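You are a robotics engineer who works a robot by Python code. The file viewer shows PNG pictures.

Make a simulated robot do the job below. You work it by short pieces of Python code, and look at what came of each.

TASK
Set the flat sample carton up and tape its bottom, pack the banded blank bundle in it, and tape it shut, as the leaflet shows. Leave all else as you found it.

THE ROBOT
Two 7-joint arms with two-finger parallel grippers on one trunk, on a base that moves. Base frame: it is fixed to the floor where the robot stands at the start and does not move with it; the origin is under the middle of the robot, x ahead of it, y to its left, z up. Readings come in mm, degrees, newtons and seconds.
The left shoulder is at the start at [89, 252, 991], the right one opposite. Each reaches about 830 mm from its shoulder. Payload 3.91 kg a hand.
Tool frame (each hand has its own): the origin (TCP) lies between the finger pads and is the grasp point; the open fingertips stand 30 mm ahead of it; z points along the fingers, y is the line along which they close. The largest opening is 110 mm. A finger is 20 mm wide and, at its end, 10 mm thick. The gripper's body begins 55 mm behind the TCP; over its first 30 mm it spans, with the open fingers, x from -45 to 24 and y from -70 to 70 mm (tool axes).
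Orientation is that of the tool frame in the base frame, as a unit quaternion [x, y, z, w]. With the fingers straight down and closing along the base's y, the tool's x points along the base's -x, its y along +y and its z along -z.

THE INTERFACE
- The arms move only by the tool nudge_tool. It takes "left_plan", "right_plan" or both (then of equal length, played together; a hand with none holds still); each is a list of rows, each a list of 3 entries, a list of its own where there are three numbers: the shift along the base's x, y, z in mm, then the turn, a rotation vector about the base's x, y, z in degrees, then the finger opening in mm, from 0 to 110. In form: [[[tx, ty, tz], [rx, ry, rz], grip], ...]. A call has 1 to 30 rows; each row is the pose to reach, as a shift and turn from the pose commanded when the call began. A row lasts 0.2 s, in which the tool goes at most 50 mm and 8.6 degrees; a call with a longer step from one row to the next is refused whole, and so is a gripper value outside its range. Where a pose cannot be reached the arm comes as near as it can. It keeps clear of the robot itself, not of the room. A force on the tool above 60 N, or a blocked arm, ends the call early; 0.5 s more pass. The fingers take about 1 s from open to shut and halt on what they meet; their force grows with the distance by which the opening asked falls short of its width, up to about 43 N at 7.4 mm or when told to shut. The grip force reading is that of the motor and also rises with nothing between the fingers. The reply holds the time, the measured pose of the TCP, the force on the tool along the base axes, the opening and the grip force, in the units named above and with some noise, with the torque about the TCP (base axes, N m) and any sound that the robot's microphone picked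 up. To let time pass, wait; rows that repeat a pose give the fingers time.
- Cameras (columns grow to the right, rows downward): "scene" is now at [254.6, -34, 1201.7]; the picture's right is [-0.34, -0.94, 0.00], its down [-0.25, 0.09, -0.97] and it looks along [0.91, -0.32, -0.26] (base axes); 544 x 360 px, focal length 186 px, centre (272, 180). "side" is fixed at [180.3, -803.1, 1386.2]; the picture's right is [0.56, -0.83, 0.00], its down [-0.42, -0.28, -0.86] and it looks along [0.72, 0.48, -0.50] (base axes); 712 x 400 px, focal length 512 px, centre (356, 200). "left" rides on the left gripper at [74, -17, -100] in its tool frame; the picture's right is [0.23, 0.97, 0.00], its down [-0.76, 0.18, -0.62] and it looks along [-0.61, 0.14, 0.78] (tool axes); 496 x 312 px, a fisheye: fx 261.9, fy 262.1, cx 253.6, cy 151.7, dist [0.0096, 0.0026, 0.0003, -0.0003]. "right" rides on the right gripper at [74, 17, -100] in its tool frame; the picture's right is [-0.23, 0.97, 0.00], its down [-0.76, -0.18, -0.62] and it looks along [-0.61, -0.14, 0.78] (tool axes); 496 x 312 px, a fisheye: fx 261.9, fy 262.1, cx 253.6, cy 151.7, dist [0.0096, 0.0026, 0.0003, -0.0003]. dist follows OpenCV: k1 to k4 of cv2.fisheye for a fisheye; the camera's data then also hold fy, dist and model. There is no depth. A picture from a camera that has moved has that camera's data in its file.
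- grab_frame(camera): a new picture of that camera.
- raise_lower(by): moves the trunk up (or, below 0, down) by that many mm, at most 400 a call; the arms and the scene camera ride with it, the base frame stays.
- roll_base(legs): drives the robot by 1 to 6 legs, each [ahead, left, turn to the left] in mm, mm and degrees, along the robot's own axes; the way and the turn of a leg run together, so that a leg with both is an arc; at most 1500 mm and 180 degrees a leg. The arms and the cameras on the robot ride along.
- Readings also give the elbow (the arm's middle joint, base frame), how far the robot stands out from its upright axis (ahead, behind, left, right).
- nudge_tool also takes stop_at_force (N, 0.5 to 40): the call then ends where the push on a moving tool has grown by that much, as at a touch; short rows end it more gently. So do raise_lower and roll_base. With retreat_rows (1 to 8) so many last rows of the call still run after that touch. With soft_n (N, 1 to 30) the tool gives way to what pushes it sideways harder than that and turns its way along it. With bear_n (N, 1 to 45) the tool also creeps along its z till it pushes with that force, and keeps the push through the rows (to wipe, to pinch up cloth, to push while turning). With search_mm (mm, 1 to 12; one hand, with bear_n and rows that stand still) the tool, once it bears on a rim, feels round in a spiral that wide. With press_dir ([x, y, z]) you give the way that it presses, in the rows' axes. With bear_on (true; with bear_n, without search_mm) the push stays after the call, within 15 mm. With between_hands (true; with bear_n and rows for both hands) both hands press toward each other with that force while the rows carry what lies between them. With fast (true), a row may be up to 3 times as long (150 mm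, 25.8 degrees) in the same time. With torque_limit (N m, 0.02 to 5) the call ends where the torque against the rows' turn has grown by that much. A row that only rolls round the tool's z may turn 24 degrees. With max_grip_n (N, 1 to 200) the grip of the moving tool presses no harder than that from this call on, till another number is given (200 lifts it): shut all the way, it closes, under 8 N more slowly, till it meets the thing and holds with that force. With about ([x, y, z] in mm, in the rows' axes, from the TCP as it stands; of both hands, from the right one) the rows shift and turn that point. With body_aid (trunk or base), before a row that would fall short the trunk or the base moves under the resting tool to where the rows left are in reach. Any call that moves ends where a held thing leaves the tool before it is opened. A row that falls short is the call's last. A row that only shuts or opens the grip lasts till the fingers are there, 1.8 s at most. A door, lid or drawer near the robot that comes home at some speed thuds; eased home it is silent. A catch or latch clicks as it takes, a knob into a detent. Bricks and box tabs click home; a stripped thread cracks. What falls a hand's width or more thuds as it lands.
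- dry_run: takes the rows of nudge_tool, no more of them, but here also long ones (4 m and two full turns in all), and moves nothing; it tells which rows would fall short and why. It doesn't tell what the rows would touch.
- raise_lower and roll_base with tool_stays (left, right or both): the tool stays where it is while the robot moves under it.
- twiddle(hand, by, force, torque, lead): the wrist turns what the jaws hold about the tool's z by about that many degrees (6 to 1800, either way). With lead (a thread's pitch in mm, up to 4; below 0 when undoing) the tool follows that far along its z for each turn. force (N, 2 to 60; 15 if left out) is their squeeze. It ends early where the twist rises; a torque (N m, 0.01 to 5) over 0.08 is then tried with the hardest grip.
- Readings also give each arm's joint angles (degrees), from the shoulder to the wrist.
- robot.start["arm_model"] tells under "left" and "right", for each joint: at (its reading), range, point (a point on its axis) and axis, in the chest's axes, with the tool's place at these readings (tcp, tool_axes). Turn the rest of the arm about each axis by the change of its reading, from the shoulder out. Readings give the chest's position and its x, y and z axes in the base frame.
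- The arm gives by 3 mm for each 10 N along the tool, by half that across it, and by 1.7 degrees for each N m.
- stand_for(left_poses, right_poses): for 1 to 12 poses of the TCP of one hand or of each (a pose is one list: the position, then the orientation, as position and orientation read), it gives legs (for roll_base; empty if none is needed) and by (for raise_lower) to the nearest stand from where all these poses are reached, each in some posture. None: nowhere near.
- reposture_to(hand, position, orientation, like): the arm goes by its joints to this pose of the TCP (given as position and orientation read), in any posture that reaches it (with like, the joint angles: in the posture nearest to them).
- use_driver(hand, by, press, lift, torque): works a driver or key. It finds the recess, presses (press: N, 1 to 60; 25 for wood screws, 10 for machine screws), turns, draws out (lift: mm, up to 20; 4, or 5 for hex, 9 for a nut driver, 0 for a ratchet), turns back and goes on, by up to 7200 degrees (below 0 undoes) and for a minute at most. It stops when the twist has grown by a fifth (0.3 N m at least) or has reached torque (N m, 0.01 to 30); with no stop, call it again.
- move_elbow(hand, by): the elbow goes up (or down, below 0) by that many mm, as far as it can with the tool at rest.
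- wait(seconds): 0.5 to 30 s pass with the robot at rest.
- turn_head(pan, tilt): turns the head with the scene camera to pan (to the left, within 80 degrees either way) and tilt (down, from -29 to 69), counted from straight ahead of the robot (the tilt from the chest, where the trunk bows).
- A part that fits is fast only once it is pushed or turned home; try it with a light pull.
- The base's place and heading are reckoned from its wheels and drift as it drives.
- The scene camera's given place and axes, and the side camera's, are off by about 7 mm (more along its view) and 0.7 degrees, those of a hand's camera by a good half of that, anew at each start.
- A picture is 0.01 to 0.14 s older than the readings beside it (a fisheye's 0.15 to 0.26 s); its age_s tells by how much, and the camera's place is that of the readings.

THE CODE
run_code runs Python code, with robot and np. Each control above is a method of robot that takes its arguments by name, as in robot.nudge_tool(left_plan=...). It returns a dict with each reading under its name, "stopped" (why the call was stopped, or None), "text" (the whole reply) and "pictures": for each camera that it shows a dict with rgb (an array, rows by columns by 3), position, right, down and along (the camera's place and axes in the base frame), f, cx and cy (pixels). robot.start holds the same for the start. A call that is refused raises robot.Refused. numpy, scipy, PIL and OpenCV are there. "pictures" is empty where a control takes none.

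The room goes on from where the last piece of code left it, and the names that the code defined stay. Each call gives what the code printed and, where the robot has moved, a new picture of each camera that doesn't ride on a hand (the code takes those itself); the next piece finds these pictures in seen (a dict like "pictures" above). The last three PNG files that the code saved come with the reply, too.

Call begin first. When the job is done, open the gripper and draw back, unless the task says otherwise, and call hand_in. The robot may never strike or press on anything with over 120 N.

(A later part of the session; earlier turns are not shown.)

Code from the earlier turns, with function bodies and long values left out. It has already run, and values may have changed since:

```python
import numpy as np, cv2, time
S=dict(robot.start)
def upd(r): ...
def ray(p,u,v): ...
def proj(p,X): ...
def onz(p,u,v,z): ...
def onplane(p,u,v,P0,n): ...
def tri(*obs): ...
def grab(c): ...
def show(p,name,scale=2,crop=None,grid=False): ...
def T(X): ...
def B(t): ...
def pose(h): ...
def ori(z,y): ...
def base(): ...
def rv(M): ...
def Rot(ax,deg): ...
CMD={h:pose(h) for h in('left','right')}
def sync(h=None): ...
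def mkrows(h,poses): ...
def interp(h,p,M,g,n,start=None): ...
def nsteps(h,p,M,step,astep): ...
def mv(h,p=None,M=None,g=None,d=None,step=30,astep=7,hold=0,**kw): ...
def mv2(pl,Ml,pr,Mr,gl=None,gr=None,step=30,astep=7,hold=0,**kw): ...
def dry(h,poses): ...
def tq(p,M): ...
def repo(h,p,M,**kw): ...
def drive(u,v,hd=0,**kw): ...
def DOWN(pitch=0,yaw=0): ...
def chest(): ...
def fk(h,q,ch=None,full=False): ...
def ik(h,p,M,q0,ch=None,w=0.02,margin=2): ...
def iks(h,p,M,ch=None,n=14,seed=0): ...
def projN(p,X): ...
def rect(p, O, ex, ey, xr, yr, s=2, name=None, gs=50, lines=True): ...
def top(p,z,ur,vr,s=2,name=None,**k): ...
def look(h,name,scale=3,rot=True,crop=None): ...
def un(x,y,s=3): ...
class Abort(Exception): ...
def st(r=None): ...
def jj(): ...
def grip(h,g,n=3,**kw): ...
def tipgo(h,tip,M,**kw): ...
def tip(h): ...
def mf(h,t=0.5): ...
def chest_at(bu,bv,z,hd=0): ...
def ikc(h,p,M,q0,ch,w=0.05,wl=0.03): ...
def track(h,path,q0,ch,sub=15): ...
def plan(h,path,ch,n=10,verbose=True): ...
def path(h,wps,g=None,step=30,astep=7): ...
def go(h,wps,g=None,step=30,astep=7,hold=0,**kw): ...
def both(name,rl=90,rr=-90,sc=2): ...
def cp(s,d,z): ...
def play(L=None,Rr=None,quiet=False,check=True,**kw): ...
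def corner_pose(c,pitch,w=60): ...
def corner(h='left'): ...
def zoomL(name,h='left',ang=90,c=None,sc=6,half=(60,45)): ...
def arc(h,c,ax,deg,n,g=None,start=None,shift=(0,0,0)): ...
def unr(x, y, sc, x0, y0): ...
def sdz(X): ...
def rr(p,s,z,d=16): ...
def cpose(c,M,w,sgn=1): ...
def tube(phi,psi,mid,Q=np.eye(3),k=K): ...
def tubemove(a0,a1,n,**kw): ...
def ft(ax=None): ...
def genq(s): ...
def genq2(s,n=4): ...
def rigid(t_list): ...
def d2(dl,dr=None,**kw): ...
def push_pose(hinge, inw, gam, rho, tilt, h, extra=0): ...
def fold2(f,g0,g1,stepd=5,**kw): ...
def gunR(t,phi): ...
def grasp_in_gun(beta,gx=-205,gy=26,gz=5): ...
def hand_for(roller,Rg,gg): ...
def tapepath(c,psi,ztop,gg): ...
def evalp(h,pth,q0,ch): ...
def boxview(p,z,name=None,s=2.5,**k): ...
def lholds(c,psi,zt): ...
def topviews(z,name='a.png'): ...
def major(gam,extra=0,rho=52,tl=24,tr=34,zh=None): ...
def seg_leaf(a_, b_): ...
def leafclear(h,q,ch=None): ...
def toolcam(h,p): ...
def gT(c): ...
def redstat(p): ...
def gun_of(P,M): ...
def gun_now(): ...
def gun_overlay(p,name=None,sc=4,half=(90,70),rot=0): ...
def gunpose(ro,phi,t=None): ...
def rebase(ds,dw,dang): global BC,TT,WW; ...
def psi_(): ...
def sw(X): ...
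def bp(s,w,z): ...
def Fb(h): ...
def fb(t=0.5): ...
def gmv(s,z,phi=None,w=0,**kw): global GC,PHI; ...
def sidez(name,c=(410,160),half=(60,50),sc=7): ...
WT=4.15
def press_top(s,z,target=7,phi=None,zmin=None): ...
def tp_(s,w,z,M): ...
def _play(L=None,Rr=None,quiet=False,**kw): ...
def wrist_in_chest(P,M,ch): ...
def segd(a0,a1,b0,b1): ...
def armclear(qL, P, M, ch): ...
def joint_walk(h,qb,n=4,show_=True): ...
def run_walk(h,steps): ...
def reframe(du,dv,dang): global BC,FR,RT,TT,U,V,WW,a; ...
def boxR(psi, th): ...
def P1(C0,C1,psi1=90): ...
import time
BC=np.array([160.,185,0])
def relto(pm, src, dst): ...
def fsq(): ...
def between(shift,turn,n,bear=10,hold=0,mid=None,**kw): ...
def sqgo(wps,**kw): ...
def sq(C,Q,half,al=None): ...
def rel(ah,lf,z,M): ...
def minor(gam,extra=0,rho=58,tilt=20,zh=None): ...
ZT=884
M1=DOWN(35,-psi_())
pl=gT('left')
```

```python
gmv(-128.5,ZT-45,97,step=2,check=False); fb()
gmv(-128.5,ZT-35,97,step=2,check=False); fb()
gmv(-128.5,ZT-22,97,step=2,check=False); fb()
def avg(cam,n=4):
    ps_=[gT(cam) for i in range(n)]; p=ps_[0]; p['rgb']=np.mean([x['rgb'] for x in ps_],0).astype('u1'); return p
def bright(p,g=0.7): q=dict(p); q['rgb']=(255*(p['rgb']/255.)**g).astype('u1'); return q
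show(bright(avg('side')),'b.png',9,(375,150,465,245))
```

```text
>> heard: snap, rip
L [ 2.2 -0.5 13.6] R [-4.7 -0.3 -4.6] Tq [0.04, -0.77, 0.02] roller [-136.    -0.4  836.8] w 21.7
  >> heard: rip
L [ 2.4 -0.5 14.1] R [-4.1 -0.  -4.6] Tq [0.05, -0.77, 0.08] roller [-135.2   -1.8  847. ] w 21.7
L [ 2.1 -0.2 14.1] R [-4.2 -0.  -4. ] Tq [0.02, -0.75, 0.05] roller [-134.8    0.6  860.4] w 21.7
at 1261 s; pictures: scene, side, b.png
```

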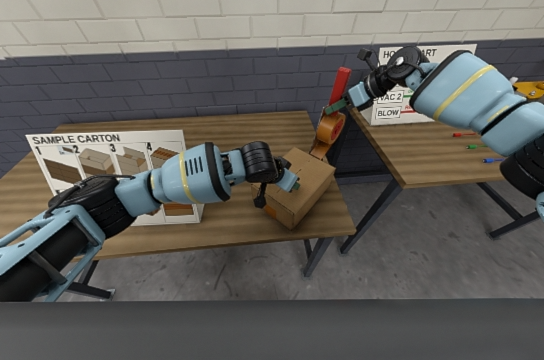

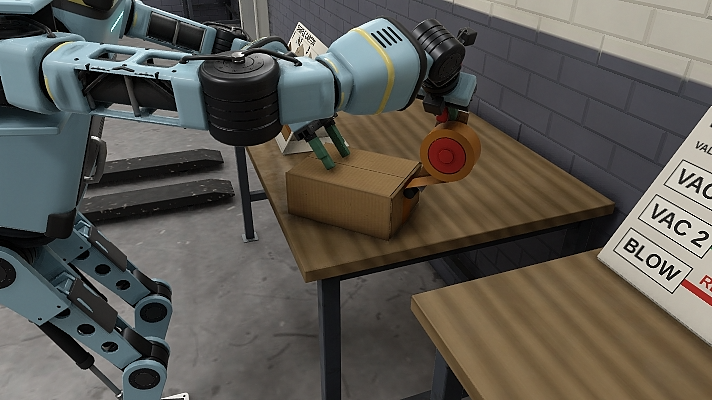

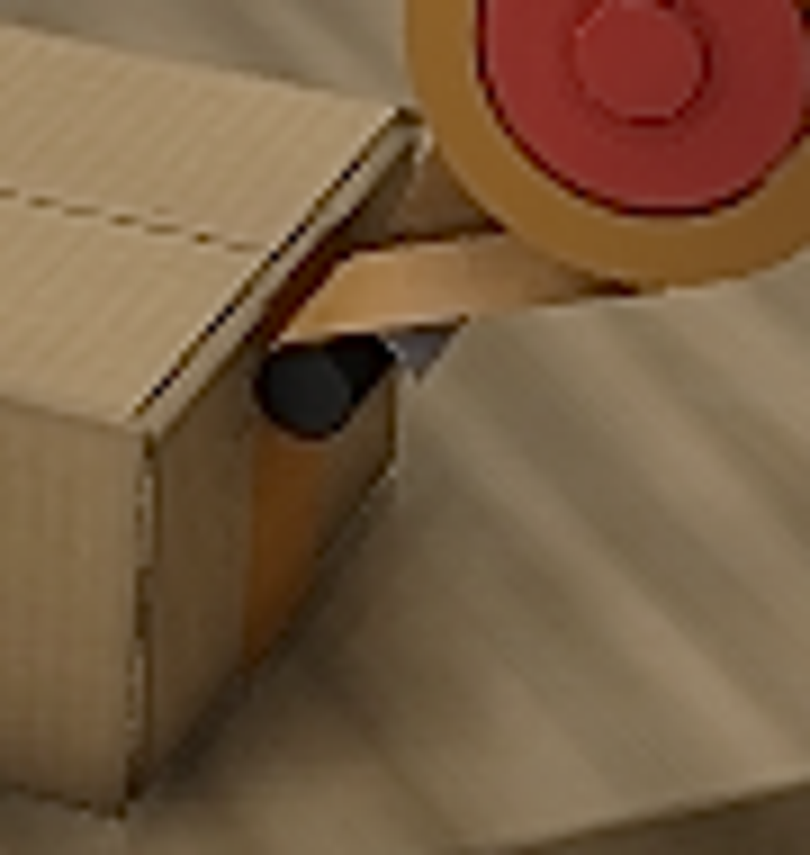

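```python
gmv(-128.5,ZT-10,96,step=2,check=False); fb()
gmv(-128,ZT-3,95,step=2,check=False); fb()
show(bright(avg('side')),'a.png',9,(375,150,465,245))
```

```text
L [ 2.1 -0.4 13.9] R [-4.5  0.2 -5. ] Tq [0.02, -0.78, 0.04] roller [-135.7   -0.8  873.1] w 21.7
  >> heard: rip
L [ 1.6 -0.1 14.1] R [-4.1 -0.3 -2. ] Tq [0.05, -0.61, -0.01] roller [-133.9   -0.3  880.8] w 21.7
at 1264 s; pictures: scene, side, a.png
```

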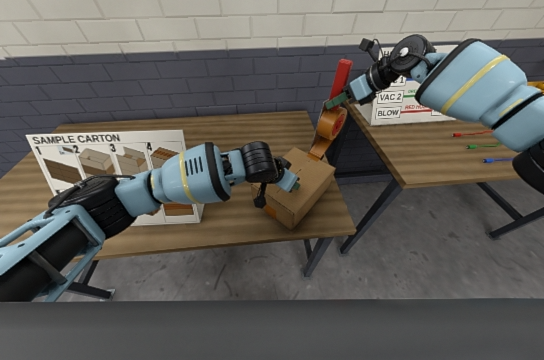

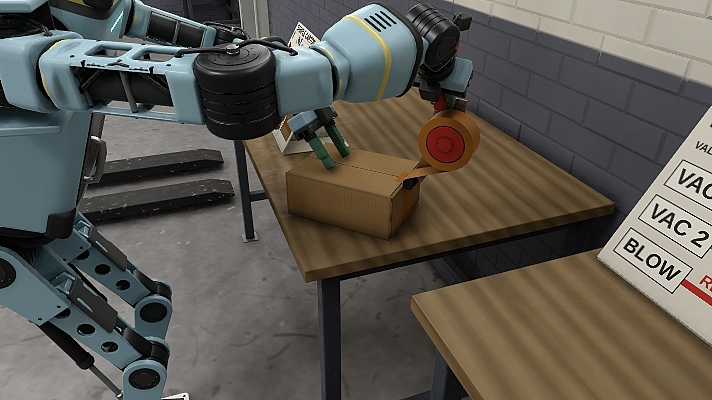

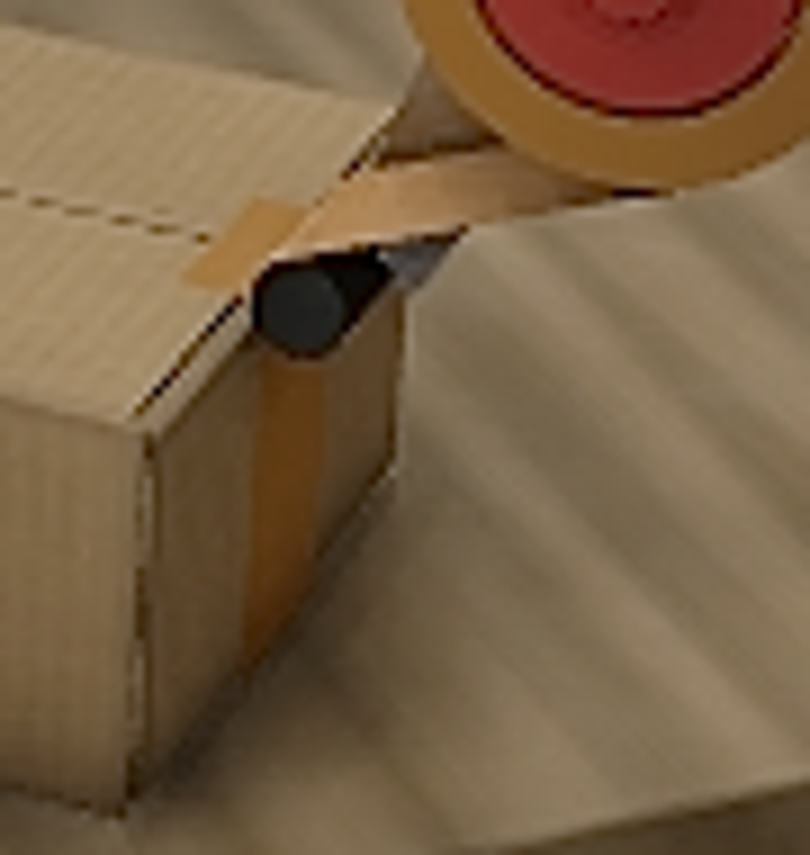

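```python
gmv(-125,ZT+3,94,step=2,check=False); fb()
gmv(-119,ZT+6.5,92,step=2,check=False); fb()
gmv(-110,ZT+7,90,step=2,check=False); fb()
zr=ZT+7
def roll(s,phi,lo=5.5,hi=9):
    global zr
    gmv(s,zr,phi,step=3); fb(); n=Fb('right')[2]+WT
    for i in range(4):
        if lo<=n<=hi: break
        zr+= -1.2 if n<lo else 1.0; gmv(s,zr,phi,step=2,check=False); upd(robot.wait(seconds=0.5)); n=Fb('right')[2]+WT; print('   z',zr-ZT,'N',round(n,1))
roll(-100,89); roll(-75,86); roll(-50,83); roll(-22,80)
show(bright(avg('side')),'a.png',5,(280,110,460,245)); pl=gT('left'); boxview(pl,ZT-0.5,'b.png',3); print(redstat(gT('right'))); jj()
```

```text
L [ 1.5 -0.7 13.9] R [-1.9  0.3 -2.6] Tq [-0.04, -0.28, 0.02] roller [-128.    -0.5  885.7] w 21.7
L [ 0.9 -0.9 13.1] R [-0.2  0.3 -1. ] Tq [0.0, 0.26, -0.02] roller [-116.6    0.1  892.3] w 21.7
L [ 0.3 -0.7 13.1] R [ 0.9 -0.1  0.5] Tq [0.01, 0.31, 0.02] roller [-108.2    0.6  892.7] w 21.7
  >> heard: rip
L [ 0.2 -0.4 13.6] R [-1.   0.   1.8] Tq [-0.04, 0.1, -0.02] roller [-100.1    0.6  892. ] w 21.7
  >> heard: rip
L [ 0.5 -0.8 13.1] R [-0.8  0.   0.9] Tq [-0.0, 0.14, 0.04] roller [-74.8  -0.3 892.2] w 21.7
   z 5.7999999999999545 N 7.0
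  >> heard: rip
L [ 0.3 -0.2 13.1] R [-0.6 -0.2  3.3] Tq [0.03, 0.03, 0.03] roller [-50.7   1.4 890.6] w 21.7
  >> heard: rip
L [-0.4 -0.4 13.1] R [-0.5 -0.7  5.4] Tq [0.06, 0.03, 0.02] roller [-22.5   0.3 891.6] w 21.7
   z 6.7999999999999545 N 8.3
([103, 239, 99, 254, 99, 270], [130, 137])
qL [87.0, 15.9, -79.3, 95.3, 45.3, -66.1, 38.2] [ -39.5  625.5 1048.9] qR [119.8, 41.1, -93.7, 105.3, -107.7, 49.3, 19.9] [ -74.7 -140.7 1219.7]
at 1281 s; pictures: scene, side, a.png, b.png
```

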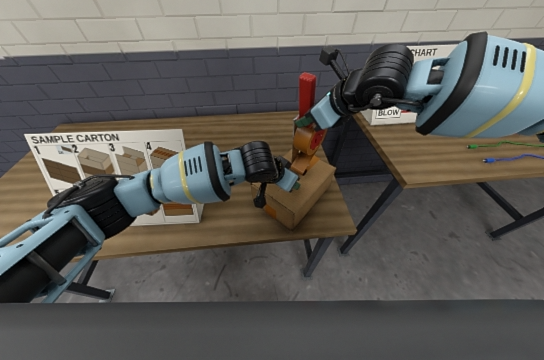

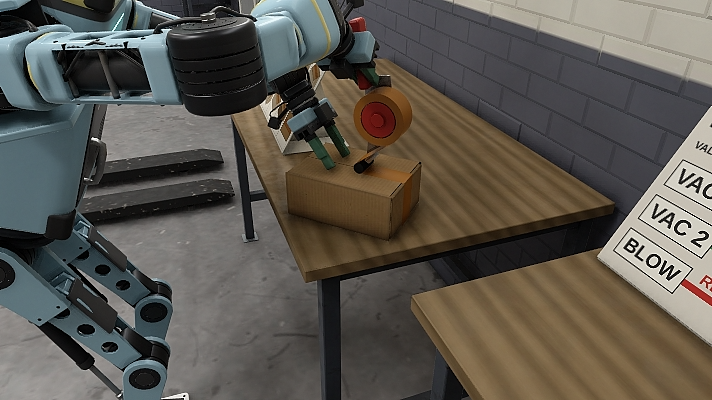

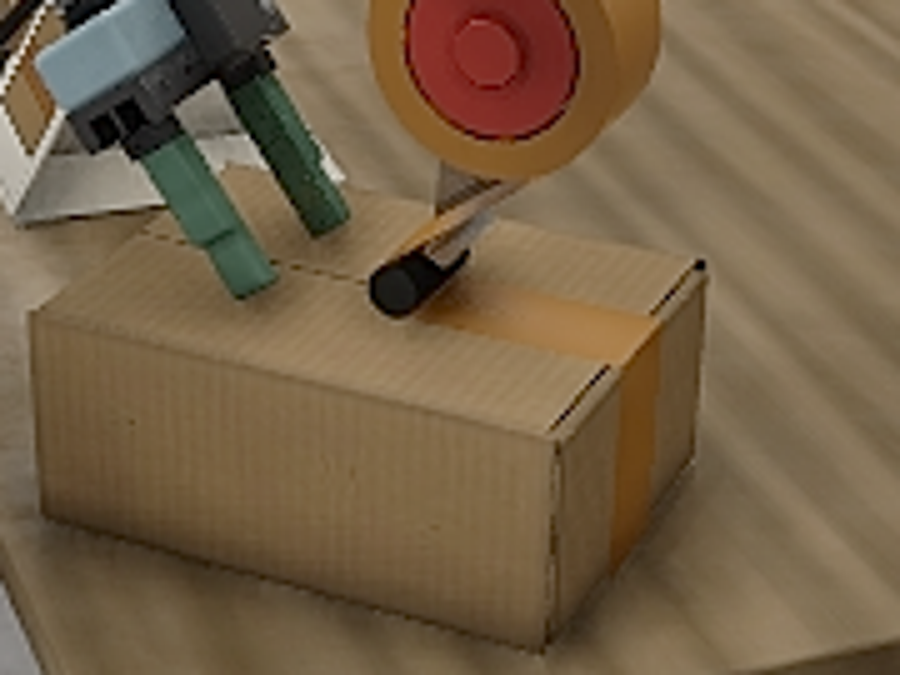

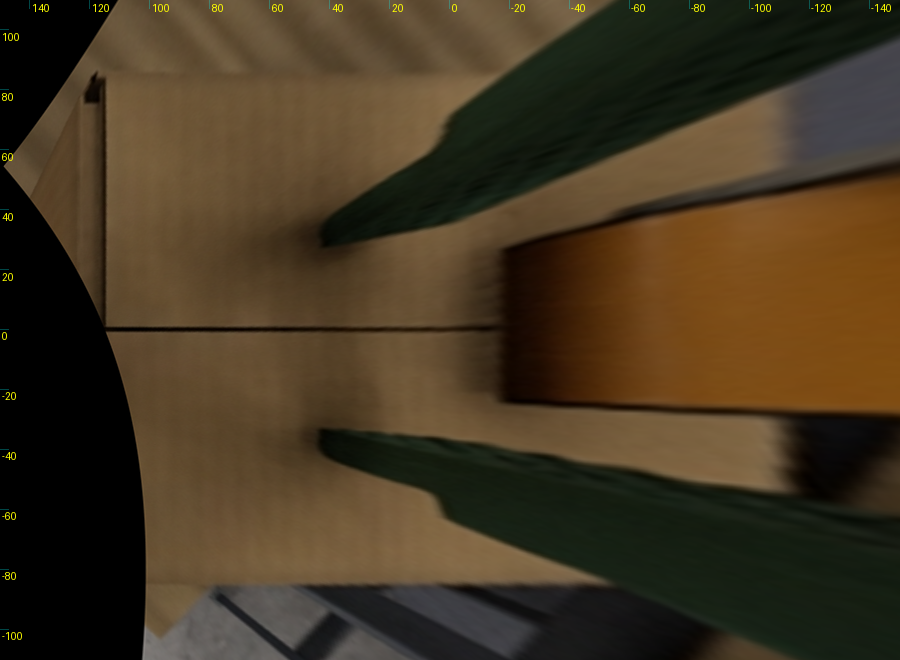

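```python
mv('left',d=[0,0,12],step=4,quiet=True,check=False); fb()
mv('left',*tp_(150,30,ZT+110,M1),quiet=True); fb(); jj()
PH2=[(-22,7,80),(40,7,63),(112,7,45),(136,-8,38),(128,-30,38),(126,-65,40),(126,-65,49),(165,-65,45),(165,60,55)]
pth=[gunpose(bp(s,0,ZT+dz),ph) for s,dz,ph in PH2]
M2=DOWN(22,-psi_()-90); L2=tp_(55,66,ZT-4,M2)
qR=np.array(S['right_joint angles']); qL=np.array(S['left_joint angles'])
for du,dv,hd in[(-617,229,-25),(-600,260,-30),(-580,200,-20),(-560,280,-30)]:
    ch=chest_at(BC[0]+du,BC[1]+dv,1191,hd)
    e,m,o=evalp('right',pth,qR,ch); qq,eL,_=ikc('left',*L2,np.array([98,1,-77,58,93,-87,-77.]),ch,w=0.01)
    print((du,dv,hd),'R',e,m,'wrist x',[int(wrist_in_chest(P,M,ch)[0]) for P,M in pth],'L',np.round(qq),round(eL,1),'clear',[armclear(qq,P,M,ch) for P,M in pth],'leaf',leafclear('left',qq,ch),fk('left',qq,ch,True)[2][3].round())
    print('   ',np.round(o[0][0]),np.round(o[5][0]))
```

```text
L [ 0.4  0.1 -0. ] R [-0.  -0.4  4.4] Tq [0.05, 0.06, 0.01] roller [-22.5   0.6 891.6] w 21.7
L [-0.3  0.3 -0.1] R [-0.4 -0.5  4.8] Tq [0.02, 0.09, -0.03] roller [-22.5   0.6 891.6] w 21.7
qL [92.9, 34.3, -71.3, 122.4, 57.3, -78.5, 42.3] [ -63.1  723.6 1101. ] qR [119.8, 41.1, -93.7, 105.2, -107.5, 49.3, 19.8] [ -78.9 -137.1 1221.8]
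(-617, 229, -25) R 1.1 1 wrist x [529, 396, 271, 238, 253, 272, 296, 249, 235] L [ 95.  20. -74.  51.  93. -84. -78.] 0.0 clear [169, 152, 173, 173, 183, 196, 183, 182, 168] leaf 92 [  36.  605. 1102.]
    [110.  10. -78.  57. -83.  55. -35.] [ 134.  -12. -131.  120. -163.   67.   76.]
(-600, 260, -30) R 17.3 1 wrist x [534, 398, 269, 236, 251, 270, 295, 247, 234] L [ 94.  26. -74.  61.  93. -82. -71.] 0.0 clear [169, 152, 189, 202, 211, 225, 208, 210, 182] leaf 79 [  70.  631. 1097.]
    [111.   6. -80.  52. -76.  56. -42.] [ 140.  -16. -133.  121. -163.   63.   81.]
(-580, 200, -20) R 0.1 1 wrist x [479, 350, 229, 198, 213, 231, 254, 209, 193] L [ 94.  20. -75.  62.  93. -83. -73.] 0.0 clear [169, 152, 184, 182, 192, 207, 199, 191, 177] leaf 84 [  56.  622. 1095.]
    [112.  24. -85.  80. -88.  50. -16.] [ 123.   -6. -123.  127. -163.   84.   66.]
(-560, 280, -30) R 27.6 1 wrist x [511, 375, 246, 213, 228, 247, 272, 224, 211] L [ 92.  26. -74.  69.  91. -80. -62.] 0.0 clear [169, 152, 197, 220, 229, 242, 225, 236, 192] leaf 64 [ 109.  653. 1090.]
    [111.  16. -81.  67. -78.  54. -36.] [ 147.  -19. -135.  130. -163.   68.   92.]
at 1286 s; pictures: scene, side
```

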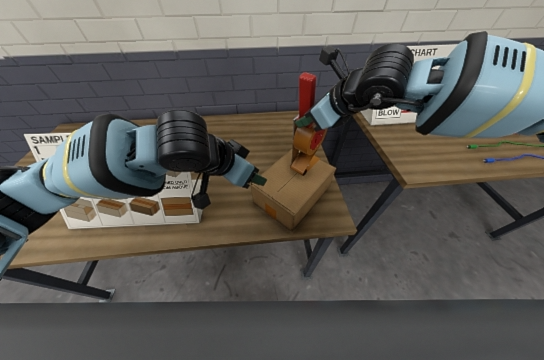

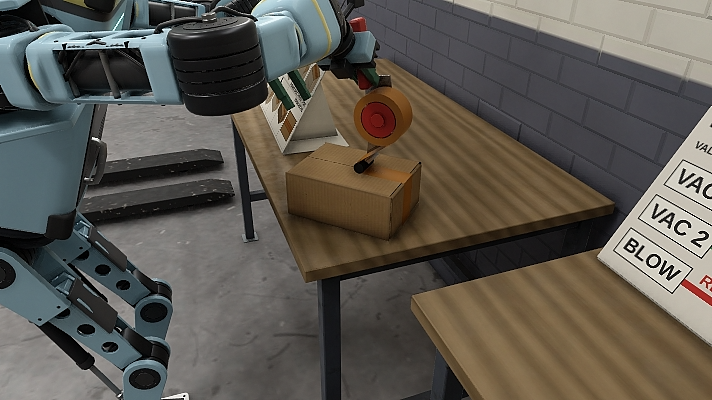

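```python
pth2=[pth[i] for i in(0,2,3,5,6)]
t0=time.time()
for z in(1060,1130,1250):
  for du,dv,hd in[(-617,229,-25),(-640,170,-15),(-640,120,-5)]:
    ch=chest_at(BC[0]+du,BC[1]+dv,z,hd)
    e,m,o=evalp('right',pth2,qR,ch); qq,eL,_=ikc('left',*L2,np.array([98,1,-77,58,93,-87,-77.]),ch,w=0.01)
    print(z,(du,dv,hd),'R',e,m,'wx',[int(wrist_in_chest(P,M,ch)[0]) for P,M in pth2],np.round(o[0][0]).astype(int),np.round(o[3][0]).astype(int),'L',int(qq[3]),round(eL),min(armclear(qq,P,M,ch) for P,M in pth2),leafclear('left',qq,ch))
print(time.time()-t0)
```

```text
1060 (-617, 229, -25) R 0.1 16 wx [376, 157, 137, 177, 192] [132  10 -73  59 -81  66 -28] [ 135    5  -97  128 -148   81   39] L 67 0 169 69
1060 (-640, 170, -15) R 0.1 19 wx [363, 161, 143, 183, 195] [132  19 -75  69 -86  65 -15] [ 138    2  -99  125 -144   86   47] L 49 0 143 95
1060 (-640, 120, -5) R 0.1 19 wx [334, 156, 143, 181, 190] [132  30 -74  83 -93  67  -2] [ 143    1 -102  125 -139   92   55] L 30 0 83 114
1130 (-617, 229, -25) R 0.1 5 wx [454, 217, 191, 230, 248] [121  11 -76  61 -83  60 -29] [ 126    3 -108  126 -159   78   46] L 62 0 169 78
1130 (-640, 170, -15) R 0.1 11 wx [440, 221, 198, 235, 251] [123  20 -80  72 -87  57 -16] [ 131   -1 -111  122 -153   83   54] L 42 0 127 104
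1130 (-640, 120, -5) R 0.1 16 wx [409, 216, 198, 233, 246] [126  32 -85  85 -93  55  -1] [ 133   -2 -113  122 -148   89   62] L 12 2 40 125
1250 (-617, 229, -25) R 23.0 1 wx [600, 313, 271, 297, 328] [ 94   5 -78  46 -81  52 -45] [ 123  -22 -141  110 -163   63   88] L 20 0 118 116
1250 (-640, 170, -15) R 0.4 1 wx [584, 317, 278, 303, 332] [ 96  15 -84  59 -86  46 -28] [ 113  -13 -135  107 -163   70   77] L 10 25 71 125
1250 (-640, 120, -5) R 0.1 2 wx [551, 312, 277, 301, 326] [100  28 -93  76 -94  41  -8] [ 104   -6 -128  108 -162   81   68] L 10 43 51 131
9.374138593673706
at 1286 s; pictures: none, as the robot has not moved
```

```python
for z in(1150,1191):
  for du,dv,hd in[(-635,180,-17),(-640,140,-10),(-640,100,-3),(-620,150,-15)]:
    ch=chest_at(BC[0]+du,BC[1]+dv,z,hd)
    e,m,o=evalp('right',pth2,qR,ch); qq,eL,_=ikc('left',*L2,np.array([98,1,-77,58,93,-87,-77.]),ch,w=0.01)
    print(z,(du,dv,hd),'R',e,m,'wx',[int(wrist_in_chest(P,M,ch)[0]) for P,M in pth2],np.round(o[0][0]).astype(int),np.round(o[3][0]).astype(int),'L',int(qq[3]),round(eL),min(armclear(qq,P,M,ch) for P,M in pth2),leafclear('left',qq,ch))
print(np.array(base())-np.r_[BC[:2],0]); print(dry('right',pth[1:]))
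```

```text
1150 (-635, 180, -17) R 0.1 7 wx [465, 236, 210, 247, 265] [120  18 -81  70 -87  55 -19] [ 127   -1 -114  121 -157   81   55] L 44 0 134 102
1150 (-640, 140, -10) R 0.1 11 wx [447, 234, 212, 247, 263] [122  26 -84  79 -91  53  -8] [ 129   -3 -115  120 -153   85   60] L 28 0 85 117
1150 (-640, 100, -3) R 0.1 15 wx [425, 233, 214, 248, 261] [124  33 -88  87 -96  52   3] [ 130   -5 -115  119 -149   90   64] L 11 8 36 127
1150 (-620, 150, -15) R 0.1 10 wx [441, 216, 192, 228, 245] [121  21 -84  78 -90  53 -10] [ 128   -6 -113  121 -154   85   59] L 53 0 137 97
1191 (-635, 180, -17) R 0.1 2 wx [516, 272, 242, 275, 297] [111  17 -82  67 -87  51 -22] [ 119   -3 -119  117 -162   78   58] L 30 0 113 113
1191 (-640, 140, -10) R 0.1 6 wx [498, 270, 243, 275, 295] [114  25 -87  76 -91  49 -10] [ 121   -5 -121  116 -158   82   63] L 11 7 56 126
1191 (-640, 100, -3) R 0.1 11 wx [475, 269, 245, 276, 293] [116  32 -91  85 -97  47   2] [ 122   -6 -121  115 -153   87   67] L 10 20 39 128
1191 (-620, 150, -15) R 0.1 5 wx [492, 252, 222, 255, 277] [113  21 -86  75 -91  49 -12] [ 120   -7 -119  117 -159   83   62] L 43 0 126 107
[-576.7   88.5   -0.4]
right hand would fall short: row 8 (row 8: the arm would meet the other arm; short by 25.0 mm and 2.0 degrees; no clear posture reaches the last pose from here; it does with the base 0.0 mm ahead and 100.0 to the left; with body_aid the robot looks for a place from which the rows are in reach)
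at 1286 s; pictures: scene, side
```

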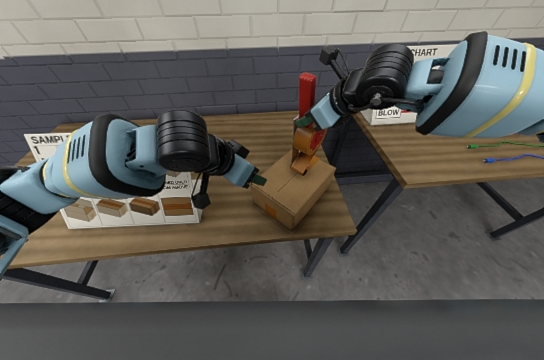

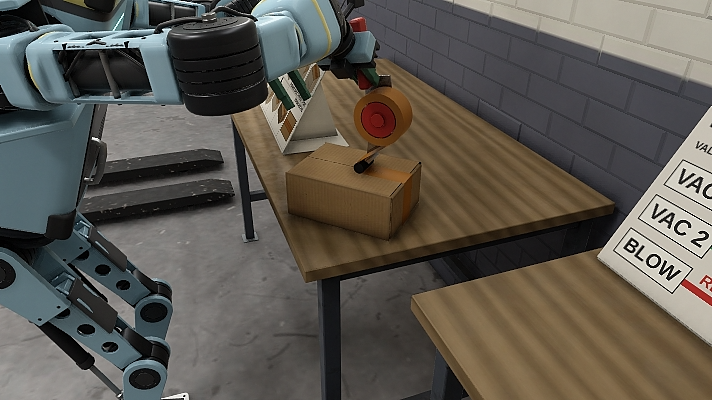

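```python
go('left',[rel(400,200,1090,DOWN(25,-35)),rel(340,450,1110,DOWN(20,-15))],quiet=True); fb()
PH2=[(0,7,75),(40,7,63),(80,7,53),(112,7,45),(128,3,40),(136,-8,38),(136,-25,38),(128,-30,38),(126,-50,39),(126,-65,40),(126,-65,49),(150,-65,45),(150,60,55)]
pth=[gunpose(bp(s,0,ZT+dz),ph) for s,dz,ph in PH2]
print(dry('right',pth)); print([wrist_in_chest(P,M,chest()).round().tolist() for P,M in pth])
e,m,o=evalp('right',pth,qR,chest()); print(e,m,[np.round(o[i][0]).astype(int).tolist() for i in(3,5,9)],[o[i][2].round().tolist() for i in(3,5,9)])
```

```text
L [-0.2  0.   0.1] R [-0.3 -0.5  4.8] Tq [0.06, 0.06, -0.01] roller [-22.4   0.6 891.6] w 21.7
every row is in reach
[[369.0, -152.0, 181.0], [301.0, -82.0, 134.0], [246.0, -21.0, 84.0], [208.0, 25.0, 39.0], [190.0, 49.0, 7.0], [186.0, 60.0, -15.0], [192.0, 60.0, -31.0], [200.0, 55.0, -34.0], [210.0, 51.0, -47.0], [217.0, 48.0, -56.0], [232.0, 22.0, -13.0], [208.0, 50.0, -38.0], [182.0, 18.0, 122.0]]
0.1 8 [[128, 1, -107, 128, -141, 95, 65], [131, -14, -113, 124, -139, 100, 73], [126, -14, -122, 122, -146, 97, 78]] [[-21.0, 81.0, 1266.0], [-39.0, 161.0, 1273.0], [-32.0, 162.0, 1245.0]]
at 1291 s; pictures: scene, side
```

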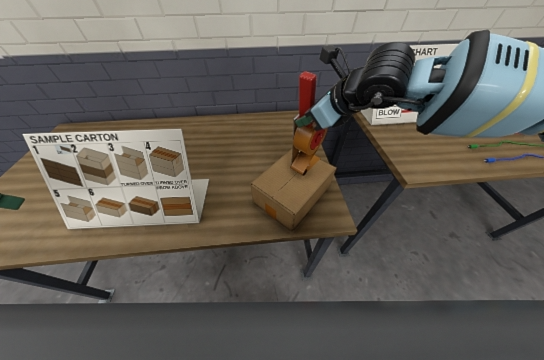

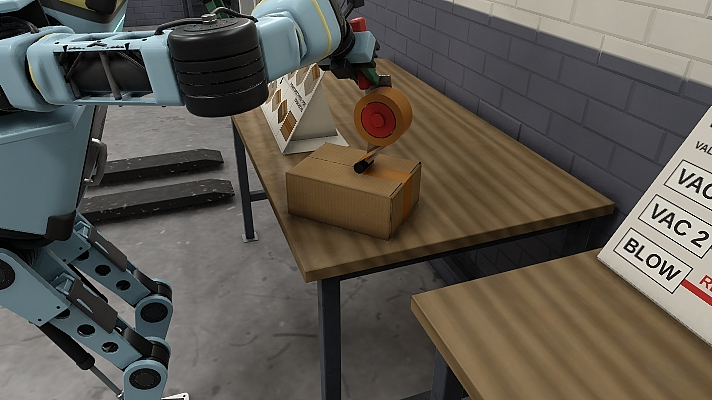

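```python
keep=CMD['right']
r=upd(robot.roll_base(legs=[[-55,15,0]],tool_stays='right')); sync('left'); st(r); fb(); print(base(), redstat(gT('right')))
print(dry('right',pth))
mv('left',*rel(330,330,1090,DOWN(35,-45)),quiet=True)
pl=gT('left'); boxview(pl,ZT-0.5,'b.png',3)
```

```text
>> heard: rip
  >> stops so far: 3
L [-105.2  776.8 1111.4] z [0.34, -0.1, -0.94] y [0.27, 0.96, -0.0] F [0.  0.9 0.4] w 59.8 g 0.1
R [ 194.4  209.  1092. ] z [0.56, 0.45, -0.7] y [0.74, -0.65, 0.17] F [-0.6 -0.1  5.7] w 21.7 g 43.3
L [-0.2  0.2 -0. ] R [-0.6 -0.2  2.9] Tq [-0.03, 0.04, -0.02] roller [-23.    2.9 892. ] w 21.7
(np.float64(-445.3061008220326), np.float64(327.57471406389163), np.float64(-0.3000000000000007)) ([103, 239, 99, 254, 99, 270], [130, 137])
every row is in reach
at 1295 s; pictures: scene, side, b.png
```

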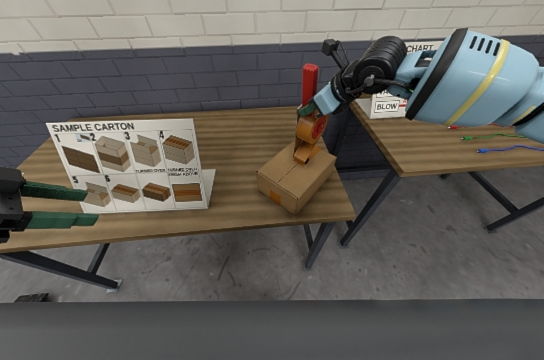

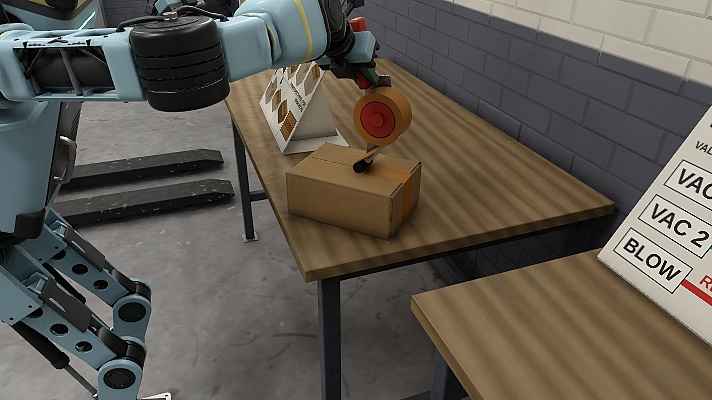

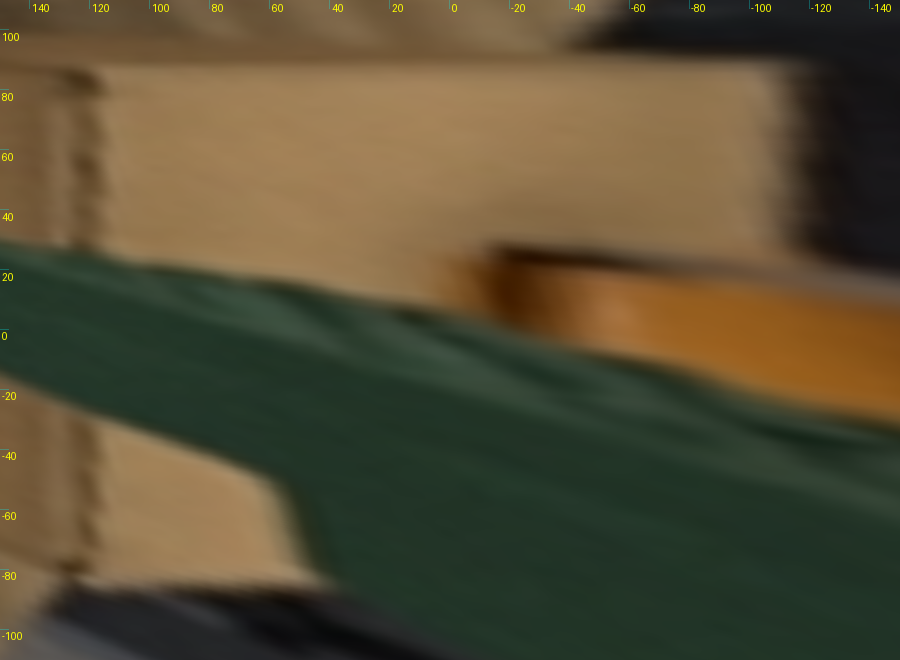

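```python
mv('left',*rel(330,410,1090,DOWN(35,-45)),quiet=True)
roll(0,75); roll(25,68); roll(50,61); roll(75,54); roll(95,49); roll(110,45)
show(bright(avg('side')),'a.png',5,(260,100,440,245)); print(redstat(gT('right'))); jj(); show(gT('scene'),'b.png',6,(220,120,360,230))
```

```text
>> heard: rip
L [ 0.2 -0.   0.1] R [-0.2  0.2  2.2] Tq [-0.06, -0.07, 0.0] roller [ -0.9   1.8 892.4] w 21.7
  >> heard: rip
L [-0.1 -0.2 -0.1] R [-0.2  0.1 -0.9] Tq [0.02, 0.1, 0.0] roller [ 25.1   2.8 892.4] w 21.7
   z 5.599999999999909 N 5.9
  >> heard: rip
L [-0.1  0.3 -0.2] R [-0.8 -0.1  3.2] Tq [-0.02, -0.46, -0.01] roller [ 45.6   1.7 892.5] w 21.7
  >> heard: rip
L [-0.1 -0.1 -0.1] R [-0.3  0.5  2.7] Tq [-0.06, -0.53, 0.02] roller [ 72.8   2.4 893.5] w 21.7
  >> heard: rip
L [ 0.  0. -0.] R [-0.3 -0.4  3. ] Tq [0.06, -0.46, -0.07] roller [ 91.9   1.4 892.7] w 21.7
  >> heard: rip
L [-0.1  0.1  0.1] R [-0.8  0.1  1.9] Tq [-0.01, -0.53, 0.0] roller [108.1   3.3 893.4] w 21.7
([103, 240, 99, 254, 99, 270], [124, 119])
qL [102.4, 110.8, -71.3, 131.6, 113.8, -63.5, -26.0] [-484.7  899.7 1210.7] qR [119.9, 9.2, -103.8, 122.3, -148.8, 90.2, 52.1] [ -65.5   49.6 1227.4]
at 1311 s; pictures: scene, side, a.png, b.png
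```

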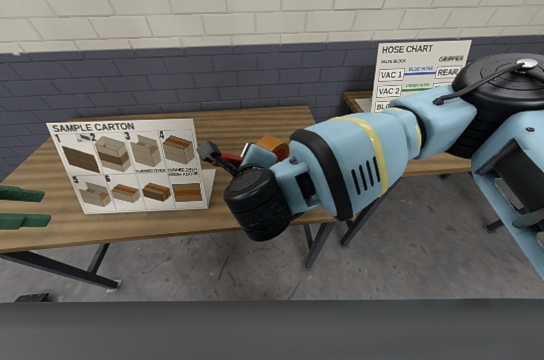

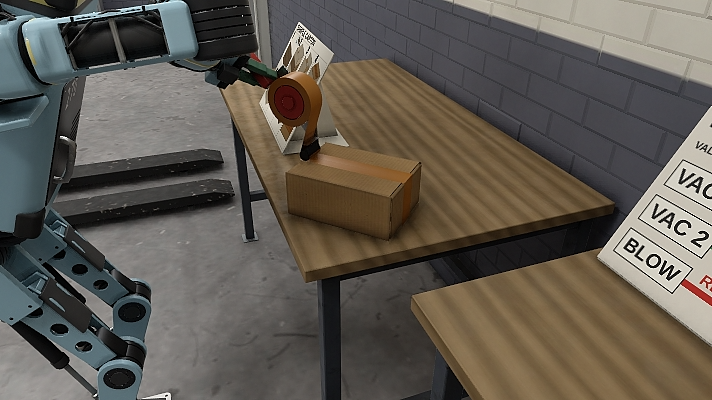

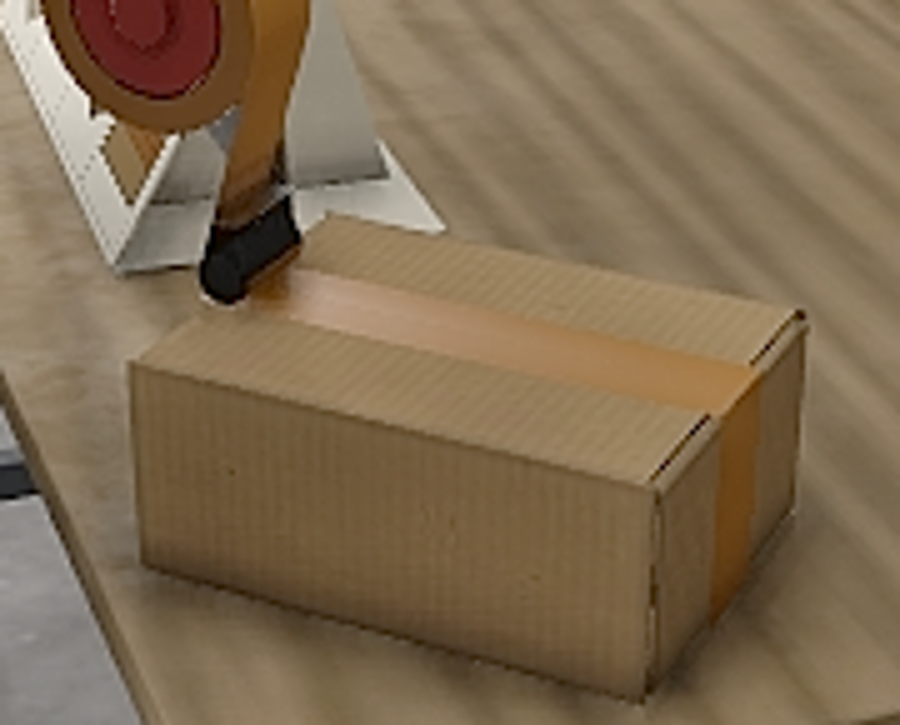

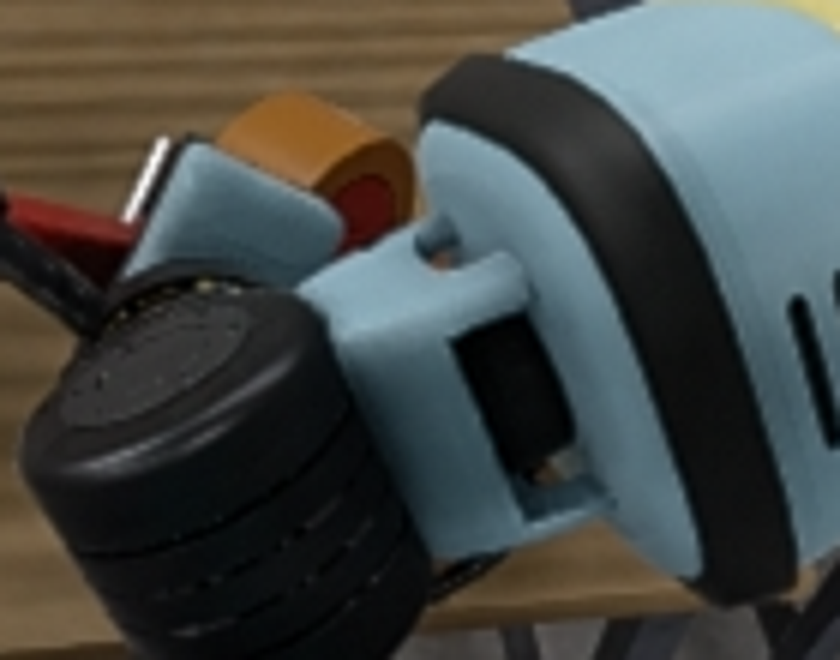

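```python
def gs(s,dz,phi,lim=9):
    gmv(s,ZT+dz,phi,step=2); print(s,dz,phi,end=' '); fb(); F=Fb('right')+[0,0,WT]
    if np.linalg.norm(F)>lim: raise Abort('force')
    return F
gs(118,5.5,43,11); gs(126,4.5,41); gs(133,0,39); gs(136,-8,38); gs(136,-16,38); gs(135,-24,38)
for s in(131,129,127,125,123.5,122):
    F=gs(s,-25,38)
    if F[0]>3.6: break
sw_=s
sidez('a.png',(320,160),(70,60),7); look('left','b.png',2)
```

```text
118 5.5 43 L [0.3 0.1 0.3] R [2.9 0.2 0.2] Tq [0.04, 0.34, -0.02] roller [122.4   1.9 887.4] w 21.7
126 4.5 41 L [ 0.5  0.  -0.1] R [-0.2  0.4 -4.2] Tq [0.02, 0.31, 0.0] roller [128.8   3.4 887. ] w 21.7
133 0 39 L [ 0.3 -0.3 -0.2] R [-0.1 -0.1 -4.5] Tq [0.01, 0.28, -0.01] roller [134.8   2.1 885.6] w 21.7
136 -8 38 L [ 0.4  0.4 -0.2] R [ 0.3 -0.4 -3.9] Tq [0.06, 0.28, -0.01] roller [138.    2.9 876.9] w 21.7
136 -16 38 L [-0.1 -0.   0.1] R [ 0.  -0.1 -4.3] Tq [0.04, 0.24, -0.02] roller [138.5   2.1 869.8] w 21.7
135 -24 38 L [ 0.2  0.1 -0.2] R [ 0.3  0.3 -4. ] Tq [0.03, 0.26, 0.0] roller [135.9   1.1 860.1] w 21.7
131 -25 38 L [ 0.5 -0.2 -0.3] R [ 0.3  0.  -4.4] Tq [0.06, 0.29, -0.01] roller [133.1   2.1 860.4] w 21.7
129 -25 38 L [-0.4 -0.1 -0.1] R [ 2.5 -0.3 -3.2] Tq [0.03, 0.54, 0.07] roller [131.4   1.5 858.8] w 21.7
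  >> heard: rip
127 -25 38 L [-0.  -0.4  0.3] R [ 4.6 -0.2 -2.8] Tq [-0.01, 0.72, 0.07] roller [130.    2.5 857.5] w 21.7
at 1327 s; pictures: scene, side, a.png, b.png
```

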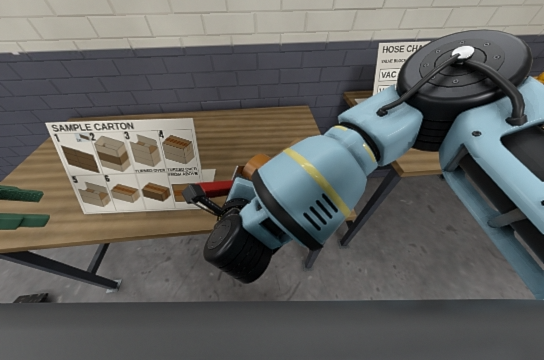

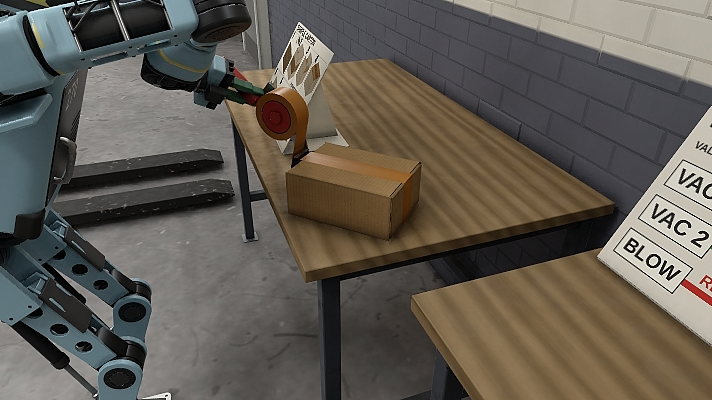

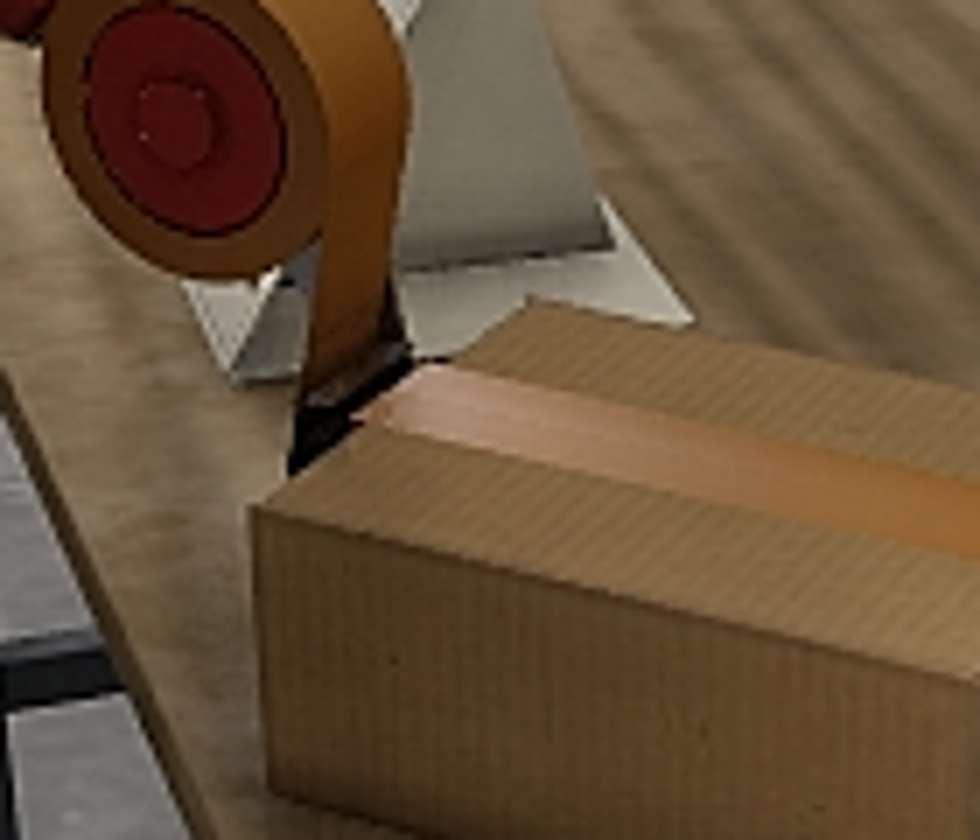

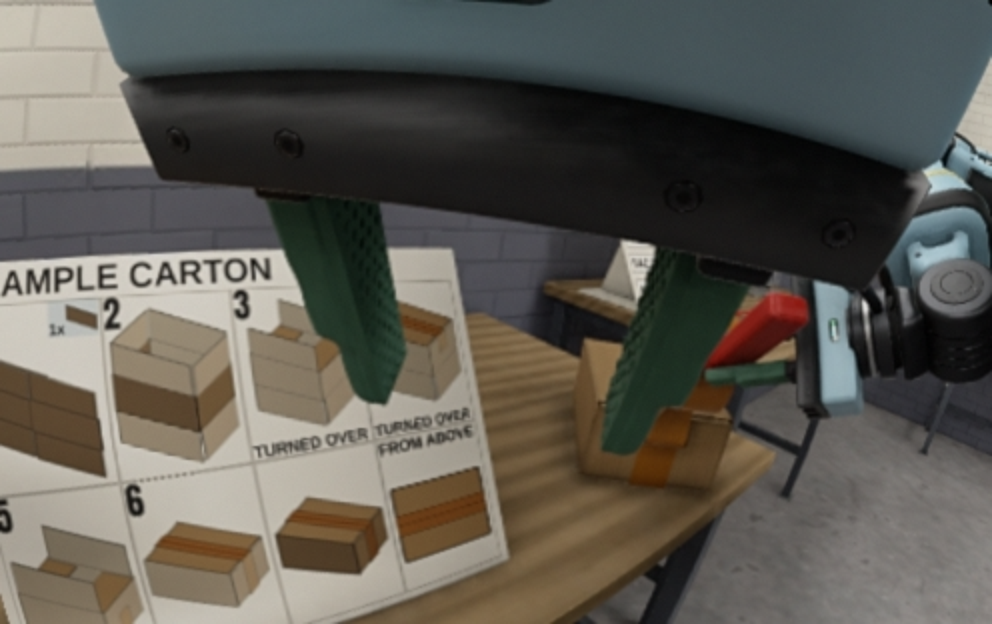

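```python
s=127
for dz in(-35,-45,-55,-65):
    F=gs(s,dz,38)
    if F[0]<3.5: s-=1; gs(s,dz,38)
    elif F[0]>5.8: s+=0.8
cut=False
for ph in(41,44,46,48,49.5):
    r=gmv(s,ZT-65,ph,astep=1.5); t1=r['text']; r2=upd(robot.wait(seconds=0.5)); print(ph,Fb('right'),sw(gun_now()[0]),r2.get('heard'))
    if 'snap' in t1 or 'snap' in r2['text']: cut=True; break
    if Fb('right')[0]>6.5: s+=1
print(cut); sidez('a.png',(320,160),(70,60),7); look('left','b.png',2)
```

```text
127 -35 38 L [0.2 0.1 0.1] R [ 4.9  0.1 -2.2] Tq [0.02, 0.71, 0.09] roller [131.9   1.5 848.8] w 21.7
  >> heard: rip
127 -45 38 L [ 0.1 -0.3  0.2] R [ 4.5 -0.4 -2.9] Tq [0.05, 0.76, 0.06] roller [131.4   1.6 839.9] w 21.7
  >> heard: snap, rip
127 -55 38 L [-0.3  0.  -0.1] R [ 3.6  0.2 -3.1] Tq [0.0, 0.67, 0.12] roller [131.5   2.8 827.1] w 21.7
127 -65 38 L [ 0.   0.2 -0.1] R [ 3.1  0.2 -3.1] Tq [0.01, 0.65, 0.1] roller [131.    3.5 818.8] w 21.7
126 -65 38 L [-0.   0.1  0.4] R [ 4.8  0.3 -2.9] Tq [0.01, 0.73, 0.11] roller [132.1   1.9 818.4] w 21.7
41 [ 4.8 -0.4 -3.3] [133.3   3.1 817.7] None
44 [ 4.8  0.6 -4.4] [131.9   3.1 818.4] None
46 [ 3.9  0.3 -4.3] [131.5   2.4 818.5] None
  heard : snap
  >> heard: snap
48 [ 4.1  0.1 -5.1] [131.    1.9 818.6] None
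True
at 1340 s; pictures: scene, side, a.png, b.png
```

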